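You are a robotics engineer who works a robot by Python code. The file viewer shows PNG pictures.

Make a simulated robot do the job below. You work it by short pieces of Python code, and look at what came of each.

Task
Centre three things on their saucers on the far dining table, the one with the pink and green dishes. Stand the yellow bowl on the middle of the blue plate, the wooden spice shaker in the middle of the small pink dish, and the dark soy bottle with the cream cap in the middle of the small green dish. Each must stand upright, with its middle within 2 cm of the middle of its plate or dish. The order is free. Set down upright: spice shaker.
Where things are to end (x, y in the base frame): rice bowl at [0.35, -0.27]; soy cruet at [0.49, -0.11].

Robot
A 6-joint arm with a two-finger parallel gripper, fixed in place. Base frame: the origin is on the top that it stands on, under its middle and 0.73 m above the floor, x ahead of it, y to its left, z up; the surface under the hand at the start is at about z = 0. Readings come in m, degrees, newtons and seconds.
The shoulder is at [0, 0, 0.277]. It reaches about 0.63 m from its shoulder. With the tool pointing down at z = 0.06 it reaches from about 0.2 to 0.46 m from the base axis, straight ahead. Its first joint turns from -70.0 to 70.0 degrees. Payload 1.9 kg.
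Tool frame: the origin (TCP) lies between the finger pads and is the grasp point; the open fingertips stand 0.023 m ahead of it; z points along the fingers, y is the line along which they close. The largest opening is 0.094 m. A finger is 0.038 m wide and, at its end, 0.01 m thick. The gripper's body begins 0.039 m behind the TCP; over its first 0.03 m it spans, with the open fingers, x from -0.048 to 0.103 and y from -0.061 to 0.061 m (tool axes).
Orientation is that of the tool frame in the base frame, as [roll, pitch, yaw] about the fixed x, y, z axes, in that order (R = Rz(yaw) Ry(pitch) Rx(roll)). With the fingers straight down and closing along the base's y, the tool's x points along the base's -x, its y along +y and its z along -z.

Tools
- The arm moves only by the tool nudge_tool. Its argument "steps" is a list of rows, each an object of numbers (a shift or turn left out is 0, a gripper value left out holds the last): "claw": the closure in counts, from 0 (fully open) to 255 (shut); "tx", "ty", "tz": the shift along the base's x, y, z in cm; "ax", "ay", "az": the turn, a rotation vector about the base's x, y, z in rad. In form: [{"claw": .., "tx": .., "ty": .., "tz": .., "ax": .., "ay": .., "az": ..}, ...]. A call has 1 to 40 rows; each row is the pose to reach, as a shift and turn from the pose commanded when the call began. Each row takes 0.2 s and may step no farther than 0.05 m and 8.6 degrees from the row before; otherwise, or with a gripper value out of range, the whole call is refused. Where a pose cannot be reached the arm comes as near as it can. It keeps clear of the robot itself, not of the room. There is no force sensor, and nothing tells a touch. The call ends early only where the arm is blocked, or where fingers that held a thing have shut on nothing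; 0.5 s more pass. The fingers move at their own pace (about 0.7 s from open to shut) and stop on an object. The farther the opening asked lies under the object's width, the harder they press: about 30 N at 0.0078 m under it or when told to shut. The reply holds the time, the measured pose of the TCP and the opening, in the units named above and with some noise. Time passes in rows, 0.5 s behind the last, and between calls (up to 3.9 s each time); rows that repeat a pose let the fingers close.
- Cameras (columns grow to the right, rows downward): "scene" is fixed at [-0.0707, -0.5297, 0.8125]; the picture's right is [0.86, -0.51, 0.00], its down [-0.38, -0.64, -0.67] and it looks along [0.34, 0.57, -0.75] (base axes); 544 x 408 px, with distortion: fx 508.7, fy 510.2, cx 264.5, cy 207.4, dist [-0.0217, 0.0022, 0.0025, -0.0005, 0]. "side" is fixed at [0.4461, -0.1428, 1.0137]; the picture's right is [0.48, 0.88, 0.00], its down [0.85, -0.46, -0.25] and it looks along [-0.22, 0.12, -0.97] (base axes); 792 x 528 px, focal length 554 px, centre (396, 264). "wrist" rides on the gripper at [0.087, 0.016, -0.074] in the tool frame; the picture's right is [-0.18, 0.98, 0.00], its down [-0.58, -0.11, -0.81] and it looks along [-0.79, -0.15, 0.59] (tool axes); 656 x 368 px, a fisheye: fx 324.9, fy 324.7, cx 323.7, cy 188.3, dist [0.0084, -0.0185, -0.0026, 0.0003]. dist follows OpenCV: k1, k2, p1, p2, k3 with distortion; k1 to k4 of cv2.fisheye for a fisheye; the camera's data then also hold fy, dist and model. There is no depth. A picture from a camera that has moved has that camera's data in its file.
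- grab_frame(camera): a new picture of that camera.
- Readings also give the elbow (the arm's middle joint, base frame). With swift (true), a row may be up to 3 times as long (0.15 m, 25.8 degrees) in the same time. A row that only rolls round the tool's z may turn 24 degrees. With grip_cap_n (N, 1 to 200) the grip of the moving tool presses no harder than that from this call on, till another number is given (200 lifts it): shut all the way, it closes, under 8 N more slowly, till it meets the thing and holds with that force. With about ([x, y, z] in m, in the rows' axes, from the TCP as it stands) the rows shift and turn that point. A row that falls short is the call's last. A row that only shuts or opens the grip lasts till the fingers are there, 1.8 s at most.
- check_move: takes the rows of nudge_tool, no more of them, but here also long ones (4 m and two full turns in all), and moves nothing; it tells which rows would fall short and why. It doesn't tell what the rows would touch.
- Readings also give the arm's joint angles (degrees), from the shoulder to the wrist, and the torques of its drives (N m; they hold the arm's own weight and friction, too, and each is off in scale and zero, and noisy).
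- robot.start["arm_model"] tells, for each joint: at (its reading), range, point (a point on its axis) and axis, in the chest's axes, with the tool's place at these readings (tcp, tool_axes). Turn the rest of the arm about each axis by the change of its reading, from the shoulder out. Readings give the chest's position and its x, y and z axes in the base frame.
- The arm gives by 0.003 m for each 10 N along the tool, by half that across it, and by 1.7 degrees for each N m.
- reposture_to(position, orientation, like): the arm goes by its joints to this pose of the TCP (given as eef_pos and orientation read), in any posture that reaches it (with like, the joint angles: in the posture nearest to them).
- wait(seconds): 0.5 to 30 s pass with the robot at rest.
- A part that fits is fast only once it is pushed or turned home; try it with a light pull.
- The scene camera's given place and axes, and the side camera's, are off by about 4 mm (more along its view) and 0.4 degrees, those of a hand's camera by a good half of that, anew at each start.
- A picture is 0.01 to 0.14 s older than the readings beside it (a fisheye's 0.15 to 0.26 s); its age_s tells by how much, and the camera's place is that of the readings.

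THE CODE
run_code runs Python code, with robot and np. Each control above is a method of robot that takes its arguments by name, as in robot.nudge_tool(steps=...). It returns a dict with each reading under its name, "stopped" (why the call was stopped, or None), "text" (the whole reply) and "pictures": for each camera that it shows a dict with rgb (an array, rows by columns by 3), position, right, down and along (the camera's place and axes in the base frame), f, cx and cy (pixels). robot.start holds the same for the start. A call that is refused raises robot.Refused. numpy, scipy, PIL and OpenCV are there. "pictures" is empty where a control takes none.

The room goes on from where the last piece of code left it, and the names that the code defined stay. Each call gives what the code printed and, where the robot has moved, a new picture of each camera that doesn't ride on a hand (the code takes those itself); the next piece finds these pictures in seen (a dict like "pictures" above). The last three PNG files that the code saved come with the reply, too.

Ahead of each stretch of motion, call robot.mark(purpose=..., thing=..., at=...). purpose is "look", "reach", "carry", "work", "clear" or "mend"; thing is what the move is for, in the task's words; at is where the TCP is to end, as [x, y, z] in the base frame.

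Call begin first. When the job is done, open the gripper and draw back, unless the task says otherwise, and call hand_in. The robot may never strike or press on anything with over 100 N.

Request:
begin()

```text
The code runs in /workdir/runs/start0.
time_s: 0.0
eef_pos: [0.2481, 0.1634, 0.3293]
orientation: [179.9, 0.0, 179.9]
width: 0.094
joint angles: [-33.2, 16.2, 0.0, 87.0, -27.2, 91.5, 6.1]
joint torques: [-0.31, -5.17, -0.24, -2.9, -0.01, 0.04, 0.02]
elbow: [0.0811, 0.0521, 0.5194]
chest position: [0.0006, 0.0012, 0.2765]
chest axes: [[1.0, 0.0, 0.0], [0.0, 1.0, 0.0], [0.0, 0.0, 1.0]]
at 0 s; pictures: scene, side
```

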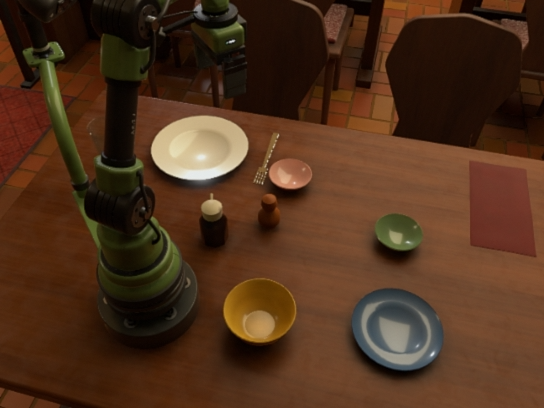

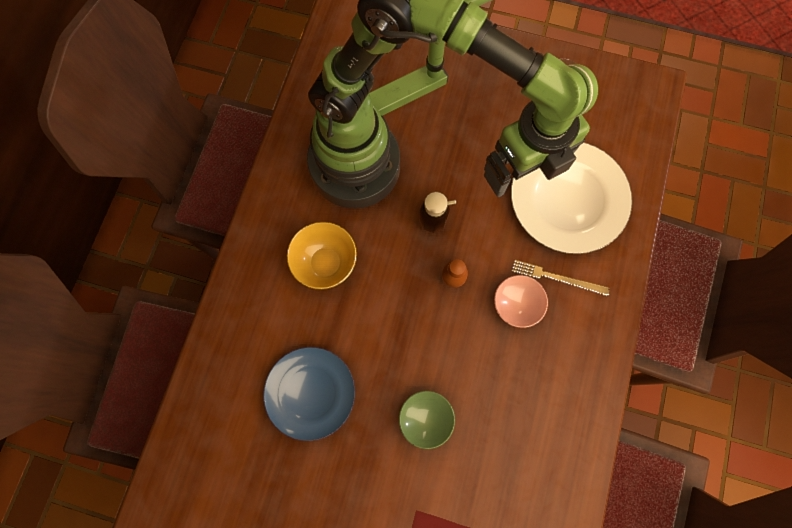

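```python
import pprint, cv2
from PIL import Image
st=robot.start
for k,v in st.items():
    if k!='pictures': print(k, v)
for k,p in st['pictures'].items():
    print(k,{a:(b if a!='rgb' else b.shape) for a,b in p.items()})
w=robot.grab_frame(camera='wrist')
print(w.keys(), w['text'])
wp=w['pictures']['wrist']
print({a:(b if a!='rgb' else b.shape) for a,b in wp.items()})
Image.fromarray(wp['rgb']).resize((1312,736),Image.LANCZOS).save('w.png')
Image.fromarray(st['pictures']['scene']['rgb']).crop((130,100,470,400)).resize((1360,1200),Image.LANCZOS).save('a.png')
Image.fromarray(st['pictures']['side']['rgb']).crop((250,160,590,460)).resize((1360,1200),Image.LANCZOS).save('b.png')
```

```text
stopped None
text time_s: 0.0
eef_pos: [0.2481, 0.1634, 0.3293]
orientation: [179.9, 0.0, 179.9]
width: 0.094
joint angles: [-33.2, 16.2, 0.0, 87.0, -27.2, 91.5, 6.1]
joint torques: [-0.31, -5.17, -0.24, -2.9, -0.01, 0.04, 0.02]
elbow: [0.0811, 0.0521, 0.5194]
chest position: [0.0006, 0.0012, 0.2765]
chest axes: [[1.0, 0.0, 0.0], [0.0, 1.0, 0.0], [0.0, 0.0, 1.0]]
time_s 0.0
eef_pos [0.2481, 0.1634, 0.3293]
orientation [179.9, 0.0, 179.9]
width 0.094
joint angles [-33.2, 16.2, 0.0, 87.0, -27.2, 91.5, 6.1]
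joint torques [-0.31, -5.17, -0.24, -2.9, -0.01, 0.04, 0.02]
elbow [0.0811, 0.0521, 0.5194]
chest position [0.0006, 0.0012, 0.2765]
chest axes [[1.0, 0.0, 0.0], [0.0, 1.0, 0.0], [0.0, 0.0, 1.0]]
arm_model {'at': [-33.25, 16.24, 0.0, 87.03, -27.2, 91.55, 6.06], 'range': [[-68.0, 68.0], [-84.0, 118.0], [0.0, 0.0], [2.0, 147.0], [-164.0, 164.0], [-164.0, 164.0], [-172.0, 172.0]], 'point': [[0.0, 0.0, -0.107], [0.0, 0.0, 0.0], [0.0181, 0.0119, 0.0742], [0.0798, 0.0523, 0.2405], [0.1372, 0.0899, 0.2493], [0.2492, 0.1634, 0.2177], [0.2492, 0.1634, 0.1577]], 'axis': [[0.0, 0.0, -1.0], [-0.5483, 0.8363, 0.0], [0.0, 0.0, 0.0], [-0.5483, 0.8363, 0.0], [0.814, 0.5336, -0.2296], [-0.0911, 0.8611, -0.5001], [0.0003, 0.0001, -1.0]], 'slides': [False, False, False, False, False, False, False], 'tcp': [0.2493, 0.1634, 0.0507], 'tool_axes': [[-1.0, 0.0002, -0.0003], [0.0002, 1.0, 0.0001], [0.0003, 0.0001, -1.0]]}
scene {'position': array([-0.0707, -0.5297,  0.8125]), 'right': array([ 0.8615, -0.5078,  0.    ]), 'down': array([-0.3786, -0.6422, -0.6665]), 'along': array([ 0.3385,  0.5741, -0.7455]), 'f': 508.7, 'cx': 264.5, 'cy': 207.4, 'fy': 510.2, 'dist': array([-0.0217,  0.0022,  0.0025, -0.0005,  0.    ]), 'model': 'radial', 'age_s': 0.049, 'rgb': (408, 544, 3)}
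wrist {'position': array([0.1619, 0.1811, 0.4018]), 'right': array([ 1.847e-01,  9.828e-01, -8.000e-04]), 'down': array([ 0.5804, -0.1085,  0.8071]), 'along': array([ 0.7931, -0.1496, -0.5905]), 'f': 324.9, 'cx': 323.7, 'cy': 188.3, 'fy': 324.7, 'dist': array([ 0.0084, -0.0185, -0.0026,  0.0003]), 'model': 'fisheye', 'age_s': 0.198, 'rgb': (368, 656, 3)}
side {'position': array([ 0.4461, -0.1428,  1.0137]), 'right': array([0.4788, 0.8779, 0.    ]), 'down': array([ 0.8505, -0.4639, -0.2481]), 'along': array([-0.2178,  0.1188, -0.9687]), 'f': 554.1, 'cx': 396.0, 'cy': 264.0, 'age_s': 0.073, 'rgb': (528, 792, 3)}
dict_keys(['stopped', 'text', 'taken', 'pictures']) taken
{'position': array([0.1619, 0.1811, 0.4018]), 'right': array([ 1.847e-01,  9.828e-01, -8.000e-04]), 'down': array([ 0.5804, -0.1085,  0.8071]), 'along': array([ 0.7931, -0.1496, -0.5905]), 'f': 324.9, 'cx': 323.7, 'cy': 188.3, 'fy': 324.7, 'dist': array([ 0.0084, -0.0185, -0.0026,  0.0003]), 'model': 'fisheye', 'age_s': 0.198, 'rgb': (368, 656, 3)}
at 0 s; pictures: w.png, a.png, b.png
```

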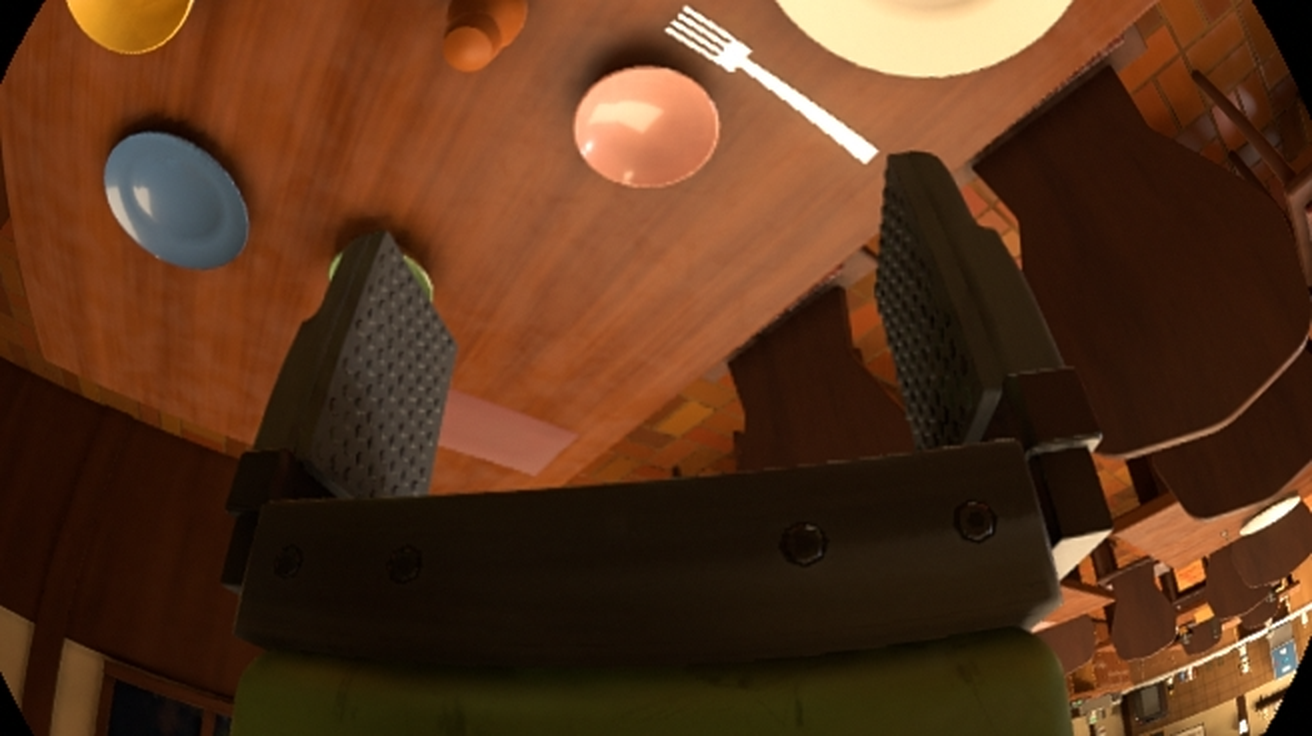

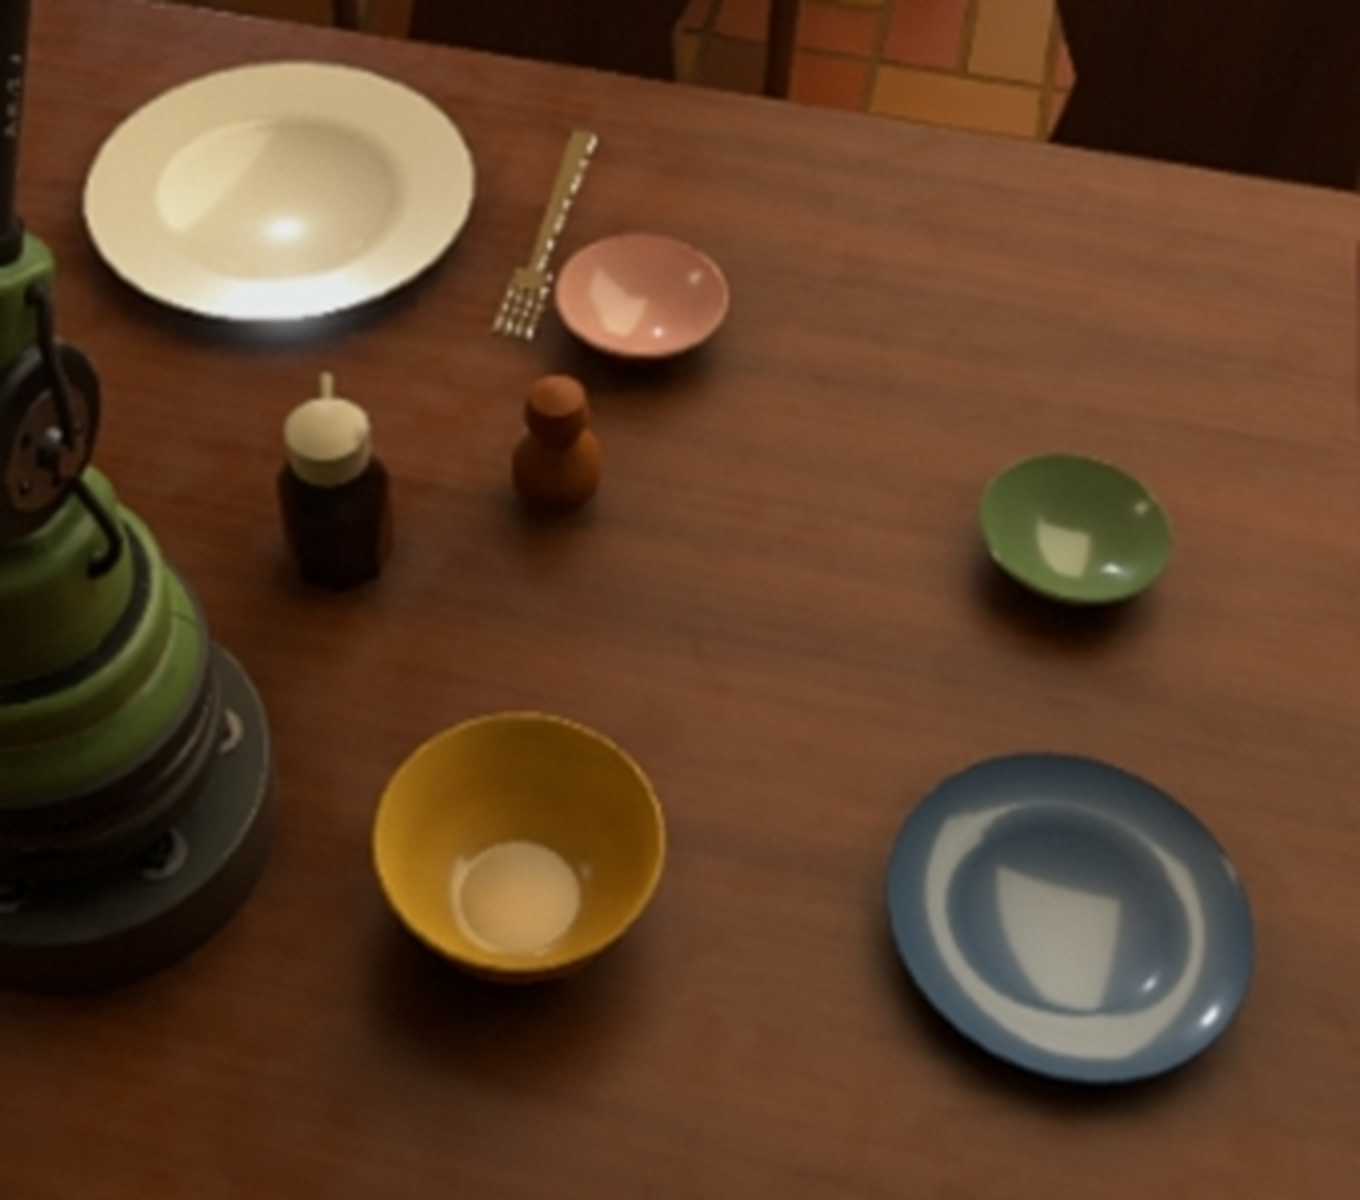

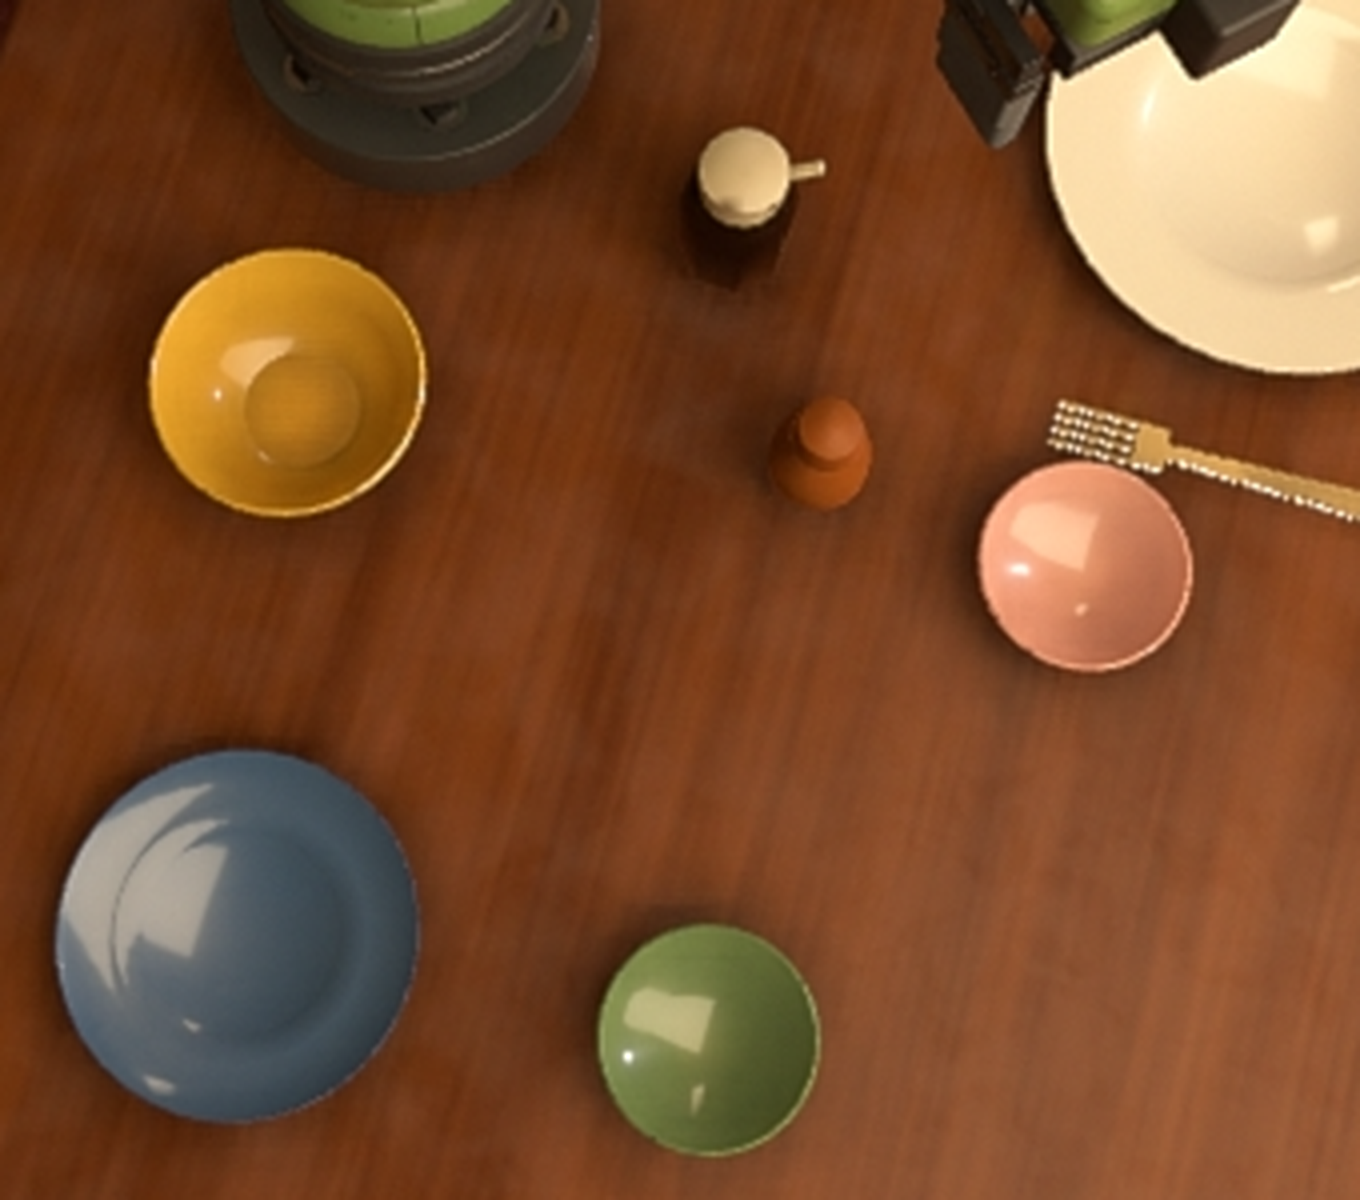

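```python
from scipy.optimize import least_squares
from scipy.spatial.transform import Rotation as Rot
from scipy import ndimage as ndi
def Rcam(c): return np.array([c['right'],c['down'],c['along']])
def proj(c,P):
    P=np.atleast_2d(P).astype(float)
    q=(P-c['position'])@Rcam(c).T
    fx=c['f']; fy=c.get('fy',fx); m=c.get('model')
    if m=='fisheye':
        r=np.hypot(q[:,0],q[:,1]); th=np.arctan2(r,q[:,2]); k=c['dist']
        td=th*(1+k[0]*th**2+k[1]*th**4+k[2]*th**6+k[3]*th**8)
        x=q[:,0]/r*td; y=q[:,1]/r*td
    else:
        x=q[:,0]/q[:,2]; y=q[:,1]/q[:,2]
        if m=='radial':
            k1,k2,p1,p2,k3=c['dist']; r2=x*x+y*y; s=1+k1*r2+k2*r2*r2+k3*r2**3
            x,y=x*s+2*p1*x*y+p2*(r2+2*x*x), y*s+p1*(r2+2*y*y)+2*p2*x*y
    return np.c_[c['cx']+fx*x,c['cy']+fy*y]
def ray(c,uv):
    uv=np.atleast_2d(uv).astype(float)
    fx=c['f']; fy=c.get('fy',fx); m=c.get('model')
    K=np.array([[fx,0,c['cx']],[0,fy,c['cy']],[0,0,1]])
    if m=='fisheye':
        x=(uv[:,0]-c['cx'])/fx; y=(uv[:,1]-c['cy'])/fy; td=np.hypot(x,y); th=td.copy(); k=c['dist']
        for i in range(30): th=td/(1+k[0]*th**2+k[1]*th**4+k[2]*th**6+k[3]*th**8)
        d=np.c_[x/td*np.sin(th),y/td*np.sin(th),np.cos(th)]
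    else:
        n=cv2.undistortPoints(uv.reshape(-1,1,2),K,np.array(c['dist']) if m=='radial' else None).reshape(-1,2)
        d=np.c_[n,np.ones(len(n))]
    d=d@Rcam(c); return d/np.linalg.norm(d,axis=1)[:,None]
def onz(c,uv,z):
    d=ray(c,uv); t=(z-c['position'][2])/d[:,2]; return c['position']+d*t[:,None]
def tri(obs):
    A=np.zeros((3,3));b=np.zeros(3)
    for c,uv in obs:
        d=ray(c,uv)[0]; M=np.eye(3)-np.outer(d,d); A+=M; b+=M@c['position']
    P=np.linalg.solve(A,b); return P,[ (proj(c,P)[0]-uv).round(1) for c,uv in obs]
def avg(cam,n=8):
    fr=[robot.grab_frame(camera=cam)['pictures'][cam] for i in range(n)]
    c=dict(fr[-1]); c['rgb']=np.mean([f['rgb'].astype(float) for f in fr],0)
    for k in ('position','right','down','along'): c[k]=np.mean([f[k] for f in fr],0)
    return c
S0=avg('scene');D0=avg('side');W0=avg('wrist')
def A(u,v): return np.array([130+u/4-.5,100+v/4-.5])
def B(u,v): return np.array([250+u/4-.5,160+v/4-.5])
np.set_printoptions(precision=4,suppress=True)
for n,a,b in [('bowl',(519,842),(288,382)),('bowl floor',(518,898),(303,410)),('plate',(1070,917),(238,936)),('green',(1076,528),(709,1040)),('pink',(642,296),(1085,566)),('cap',(327,428),(744,172)),('spout',(326,375),(823,167)),('shaker',(556,396),(831,428))]:
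    print(n,tri([(S0,A(*a)),(D0,B(*b))]))
def crop(c,box,s,name,gamma=1,pts=None):
    im=(255*(np.clip(c['rgb'],0,255)/255.)**gamma).astype(np.uint8)
    x0,y0,x1,y1=box
    I=np.array(Image.fromarray(im).crop(box).resize(((x1-x0)*s,(y1-y0)*s),Image.BICUBIC))
    if pts is not None:
        for P in pts:
            for u,v in proj(c,P):
                if np.isfinite(u) and abs(u)<1e4 and abs(v)<1e4: cv2.circle(I,(int(round((u-x0+.5)*s-.5)),int(round((v-y0+.5)*s-.5))),1,(0,255,255),-1)
    if name: Image.fromarray(I).save(name)
    return I
crop(S0,(185,150,325,260),10,'a.png',.6);crop(D0,(405,180,555,335),8,'b.png',.6);
```

```text
bowl (array([ 0.1498, -0.1355,  0.0449]), [array([-0.7, -0.3]), array([-0.3,  0.7])])
bowl floor (array([ 0.1499, -0.1347, -0.0051]), [array([-0.4, -0.2]), array([-0.2,  0.4])])
plate (array([ 0.3537, -0.2695,  0.0004]), [array([-0.6, -0.2]), array([-0.3,  0.6])])
green (array([ 0.4923, -0.1075,  0.0135]), [array([-0.4, -0.1]), array([-0.2,  0.5])])
pink (array([0.3929, 0.1462, 0.0125]), [array([-0.5, -0.2]), array([-0.2,  0.7])])
cap (array([0.1723, 0.0863, 0.0842]), [array([-0.5, -0.2]), array([-0.2,  0.6])])
spout (array([0.1874, 0.1181, 0.0843]), [array([-0.6, -0.3]), array([-0.2,  0.8])])
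shaker (array([0.2888, 0.0662, 0.0616]), [array([-0.5, -0.2]), array([-0.2,  0.6])])
at 0 s; pictures: a.png, b.png
```

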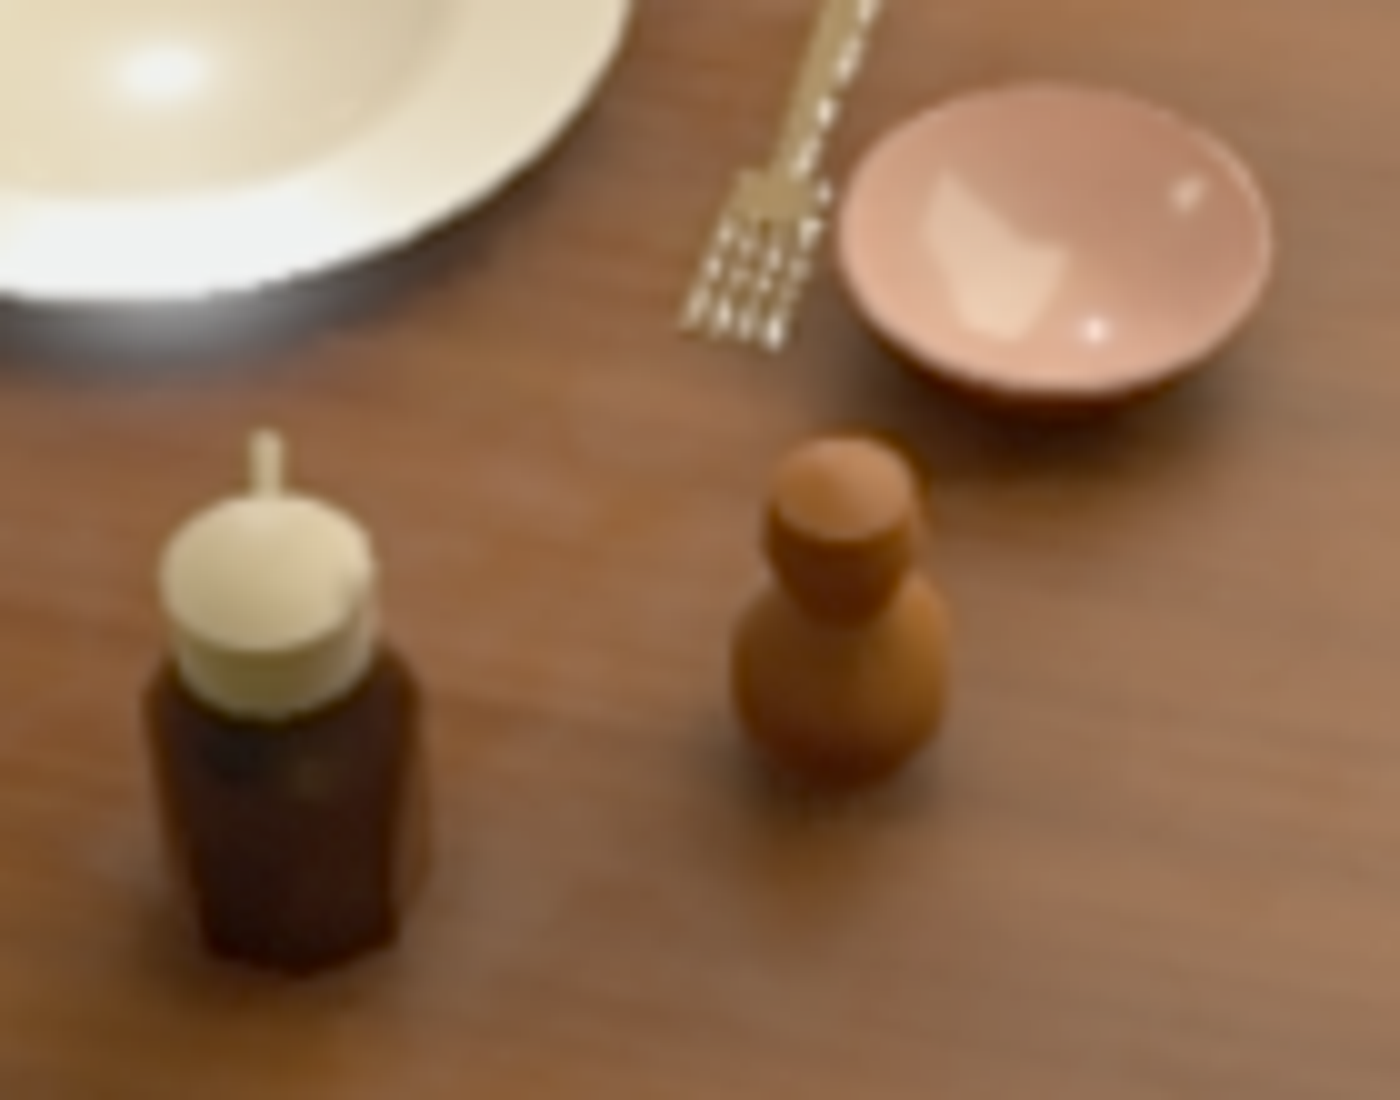

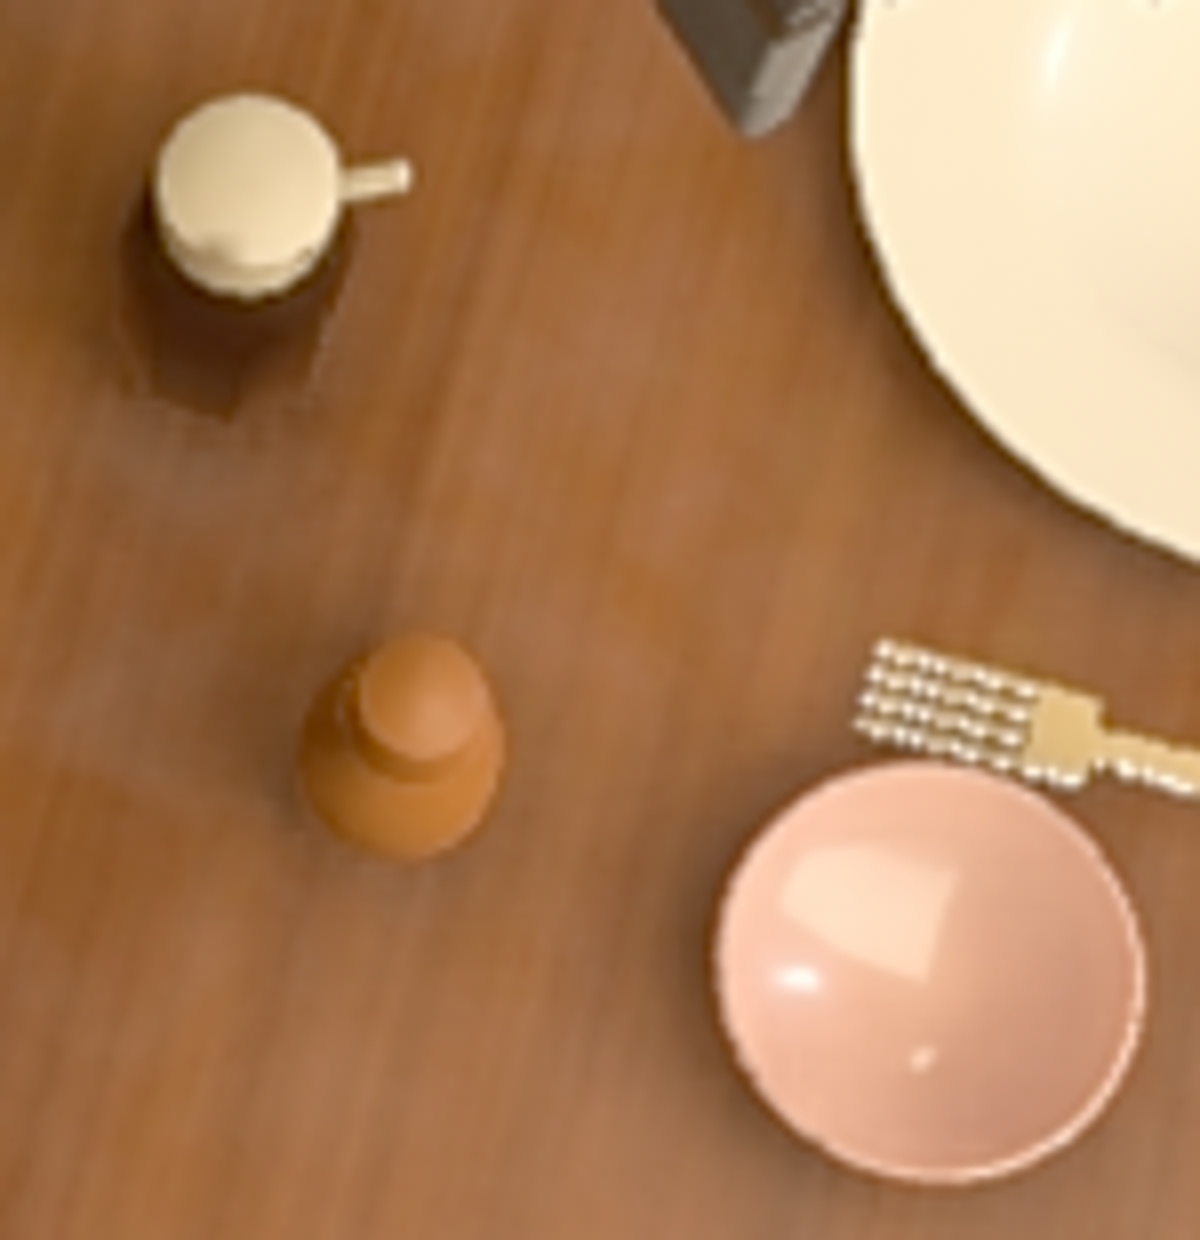

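```python
def circ(x,y,z,r,n=90,a0=0,a1=2*np.pi):
    a=np.linspace(a0,a1,n,endpoint=False); return np.c_[x+r*np.cos(a),y+r*np.sin(a),np.full(n,z)]
def edges(c,par,win=4,n=90,keep=None,feat=None):
    P=circ(*par,n=n); uv=proj(c,P); uv2=proj(c,circ(par[0],par[1],par[2],par[3]*1.02,n=n))
    t=np.roll(uv,-1,0)-np.roll(uv,1,0); nn=np.c_[t[:,1],-t[:,0]]; nn/=np.linalg.norm(nn,axis=1)[:,None]
    nn*=np.sign(((uv2-uv)*nn).sum(1))[:,None]
    s=np.arange(-win,win+.01,.1); out=[]
    H,W_=c['rgb'].shape[:2]
    for p,d in zip(uv,nn):
        q=p+s[:,None]*d
        if q[:,0].min()<1 or q[:,1].min()<1 or q[:,0].max()>W_-2 or q[:,1].max()>H-2: continue
        pr=np.stack([ndi.map_coordinates(c['rgb'][...,k].astype(float),[q[:,1],q[:,0]],order=1) for k in range(3)],1)
        g=ndi.gaussian_filter1d(pr,5,axis=0,order=1,mode='nearest')
        g=-(g@np.array(feat if feat is not None else [.2,.5,.3]))
        i=g.argmax()
        if 2<i<len(s)-3 and (keep is None or keep(q[i])): out.append(q[i])
    return np.array(out)
def fit1(c,par,win=(6,3,2),**k):
    par=np.array(par,float)
    for w_ in win:
        E=edges(c,par,w_,**k); Q=onz(c,E,par[2])
        r=least_squares(lambda p:np.hypot(Q[:,0]-p[0],Q[:,1]-p[1])-p[2],par[[0,1,3]],loss='cauchy',f_scale=.0007)
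        par[[0,1,3]]=r.x
    ok=np.abs(r.fun)<.0015
    return par,E[ok],r.fun[ok].std()
init={'bowl':(.1498,-.1355,.045,.061),'plate':(.3537,-.2695,0,.08),'green':(.4923,-.1075,.0135,.048),'pink':(.3929,.1462,.0125,.048)}
Pw,_=tri([(S0,np.array([199.5,147.5])),(D0,np.array([571.5,197]))]); init['white']=(*Pw,.112)
ED={}
for n,p in init.items():
    for cn,c in (('S',S0),('D',D0),('W',W0)):
        if cn=='W' and n=='green': continue
        try:
            par,E,sd=fit1(c,p,win=(10,5,2) if cn=='W' else (5,3,2)); ED[n,cn]=E; print(n,cn,par,len(E),round(sd,4))
        except Exception as e: print(n,cn,e)
for cn,c,f in (('S',S0,'a.png'),('D',D0,'b.png'),('W',W0,'w.png')):
    H,W_=c['rgb'].shape[:2]; s=3 if cn=='S' else 2
    I=crop(c,(0,0,W_,H),s,None,.6)
    for (n,k),E in ED.items():
        if k==cn:
            for u,v in E: cv2.circle(I,(int((u+.5)*s),int((v+.5)*s)),1,(0,255,255),-1)
    Image.fromarray(I).save(f)
```

```text
bowl S [ 0.1527 -0.1339  0.045   0.0628] 90 0.0003
bowl D [ 0.1483 -0.1341  0.045   0.0628] 90 0.0003
bowl W [ 0.1744 -0.1483  0.045   0.0381] 23 0.0007
plate S [ 0.3552 -0.2682  0.      0.0782] 85 0.0005
plate D [ 0.3522 -0.2676  0.      0.0812] 90 0.0004
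plate W [ 0.3614 -0.2985  0.      0.0847] 77 0.0005
green S [ 0.4958 -0.1051  0.0135  0.0499] 64 0.0007
green D [ 0.4918 -0.1063  0.0135  0.0485] 90 0.0002
pink S [0.3949 0.1468 0.0125 0.0486] 90 0.0003
pink D [0.392  0.1478 0.0125 0.0488] 90 0.0002
pink W [0.4013 0.1348 0.0125 0.0503] 90 0.0004
white S [ 0.2674  0.3541 -0.0058  0.1171] 90 0.0004
white D [ 0.2585  0.3507 -0.0058  0.1179] 74 0.0004
white W [ 0.2678  0.3428 -0.0058  0.1231] 31 0.0003
at 0 s; pictures: a.png, b.png, w.png
```

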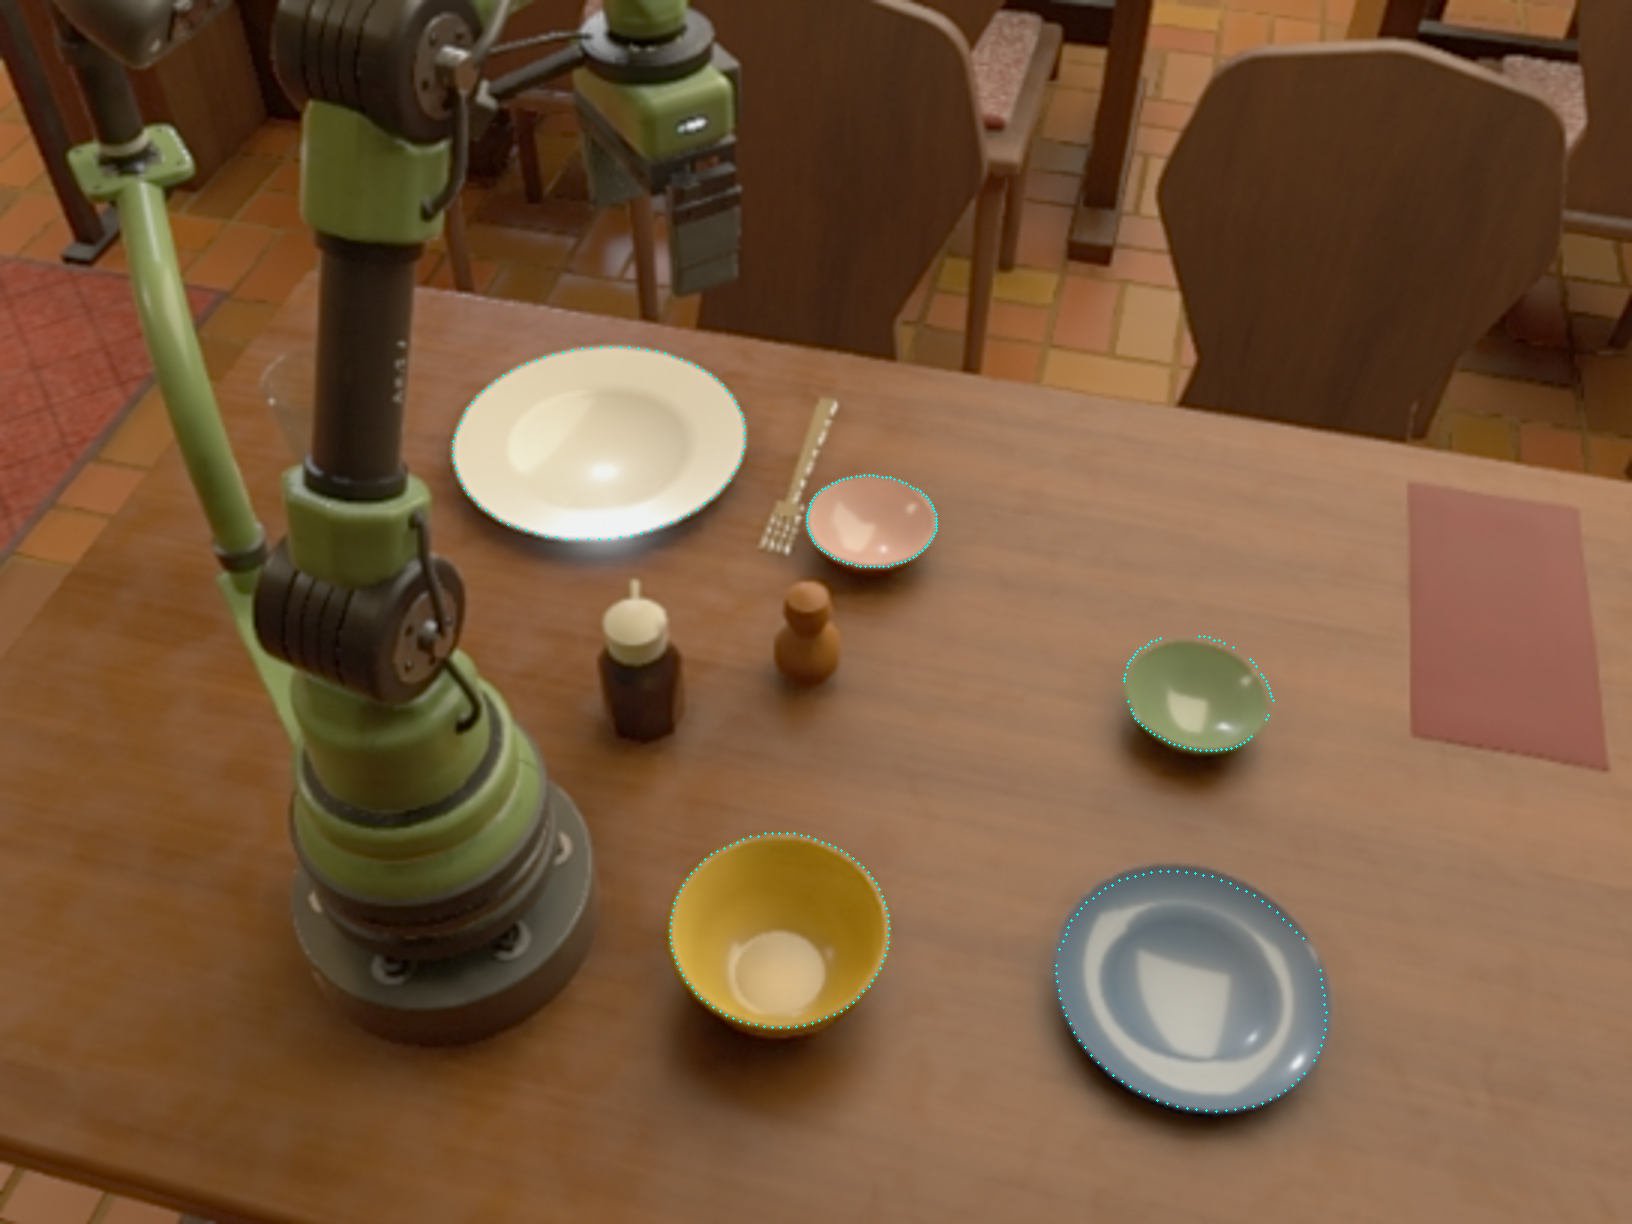

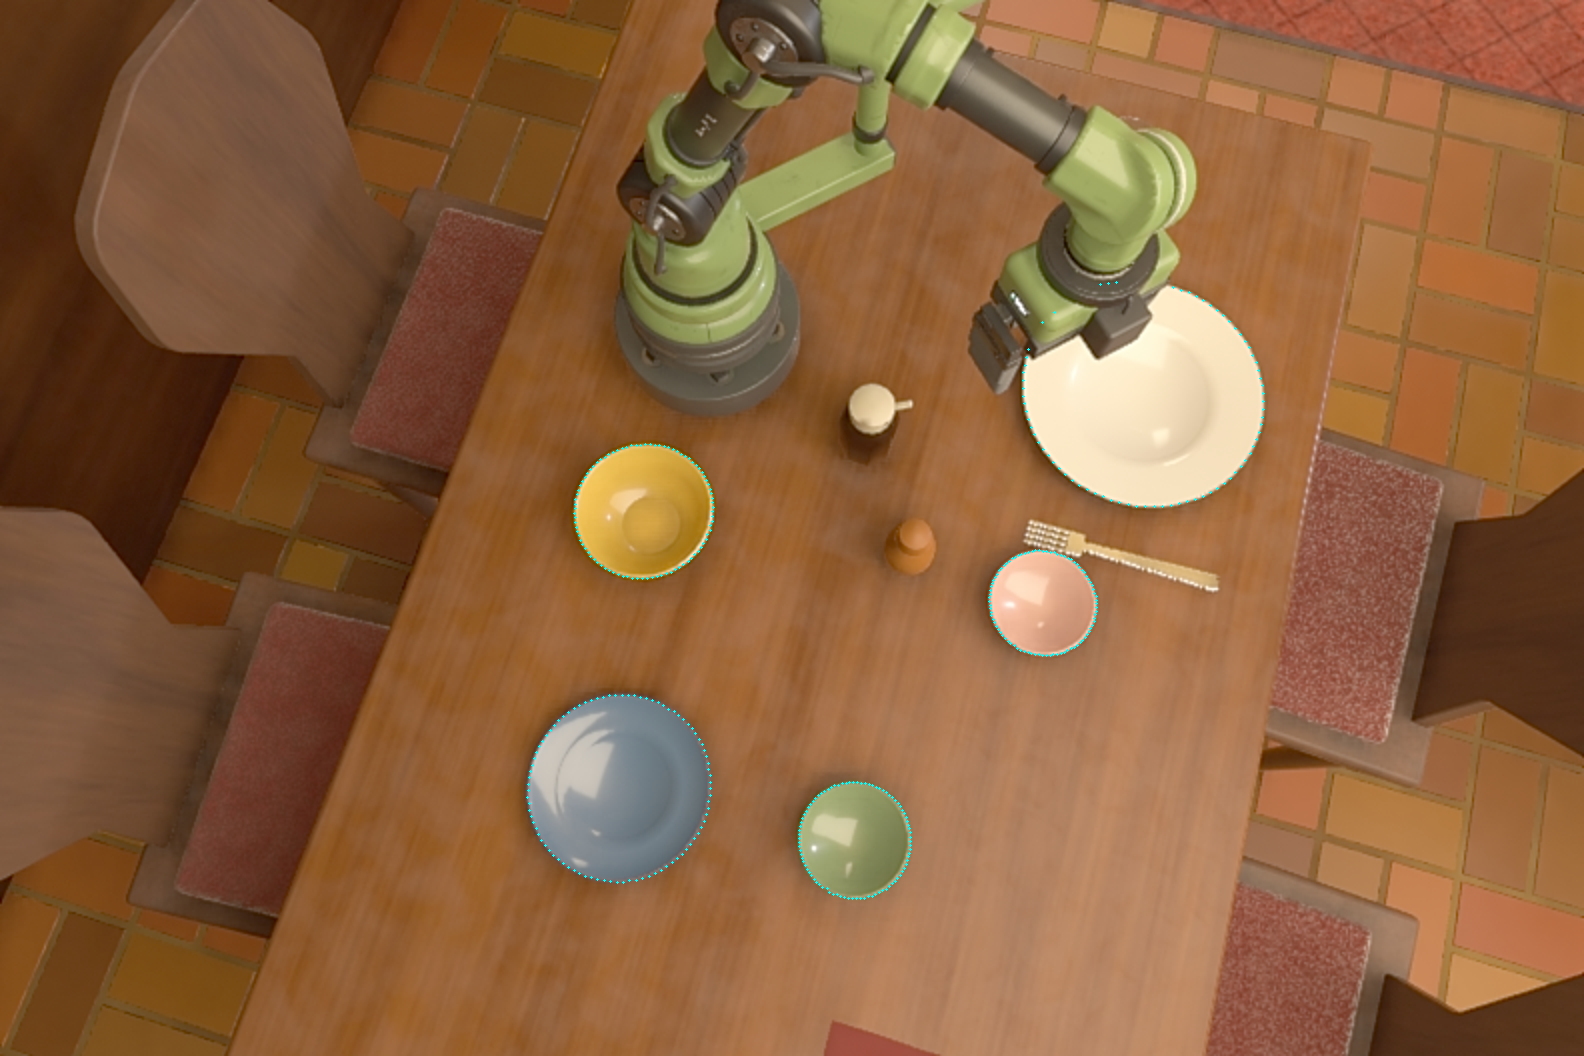

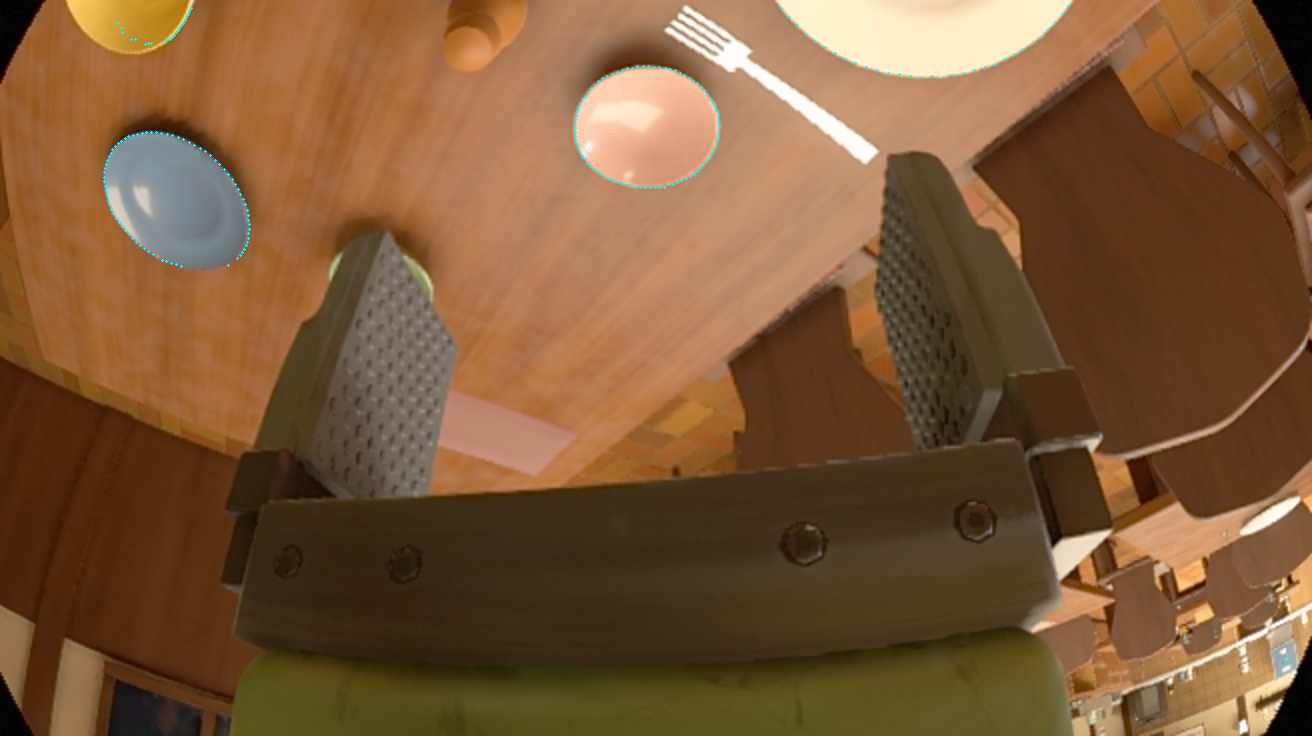

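```python
par,E,sd=fit1(S0,init['plate'],feat=[-.6,.3,.6]);ED['plate','S']=E;print(par,len(E),sd)
par,E,sd=fit1(D0,init['plate'],feat=[-.6,.3,.6]);ED['plate','D']=E;print(par,len(E),sd)
par,E,sd=fit1(W0,(.3614,-.2985,0,.0847),feat=[-.6,.3,.6]);ED['plate','W']=E;print(par,len(E),sd)
par,E,sd=fit1(S0,init['green'],feat=[-.6,.9,0]);ED['green','S']=E;print(par,len(E),sd)
E=np.array([(68,8),(76,24),(90,39),(110,50),(132,54),(156,49),(175,35),(188,16)])/2-.5; ED['bowl','W']=E
I1=crop(S0,(240,120,300,200),10,None,.6); I2=crop(S0,(460,150,544,260),7,None,.6)
Image.fromarray(np.hstack([I1[:770],I2[:770]])).save('a.png')
I1=crop(D0,(505,250,625,305),10,None,.6); I2=crop(D0,(400,490,520,528),10,None,.6); I3=crop(D0,(295,120,415,215),10,None,.5)
Image.fromarray(np.vstack([I1,I2,I3])).save('b.png')
I1=crop(W0,(325,0,445,90),10,None,1); I2=crop(W0,(200,185,320,245),10,None,1)
Image.fromarray(np.vstack([I1,I2])).save('w.png')
```

```text
[ 0.3565 -0.267   0.      0.0799] 90 0.0003806794764364687
[ 0.3519 -0.2678  0.      0.0811] 90 0.00025162752984587045
[ 0.361  -0.2988  0.      0.0846] 84 0.0006121688811320597
[ 0.4944 -0.1061  0.0135  0.0486] 90 0.0004242891966475002
at 0 s; pictures: a.png, b.png, w.png
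```

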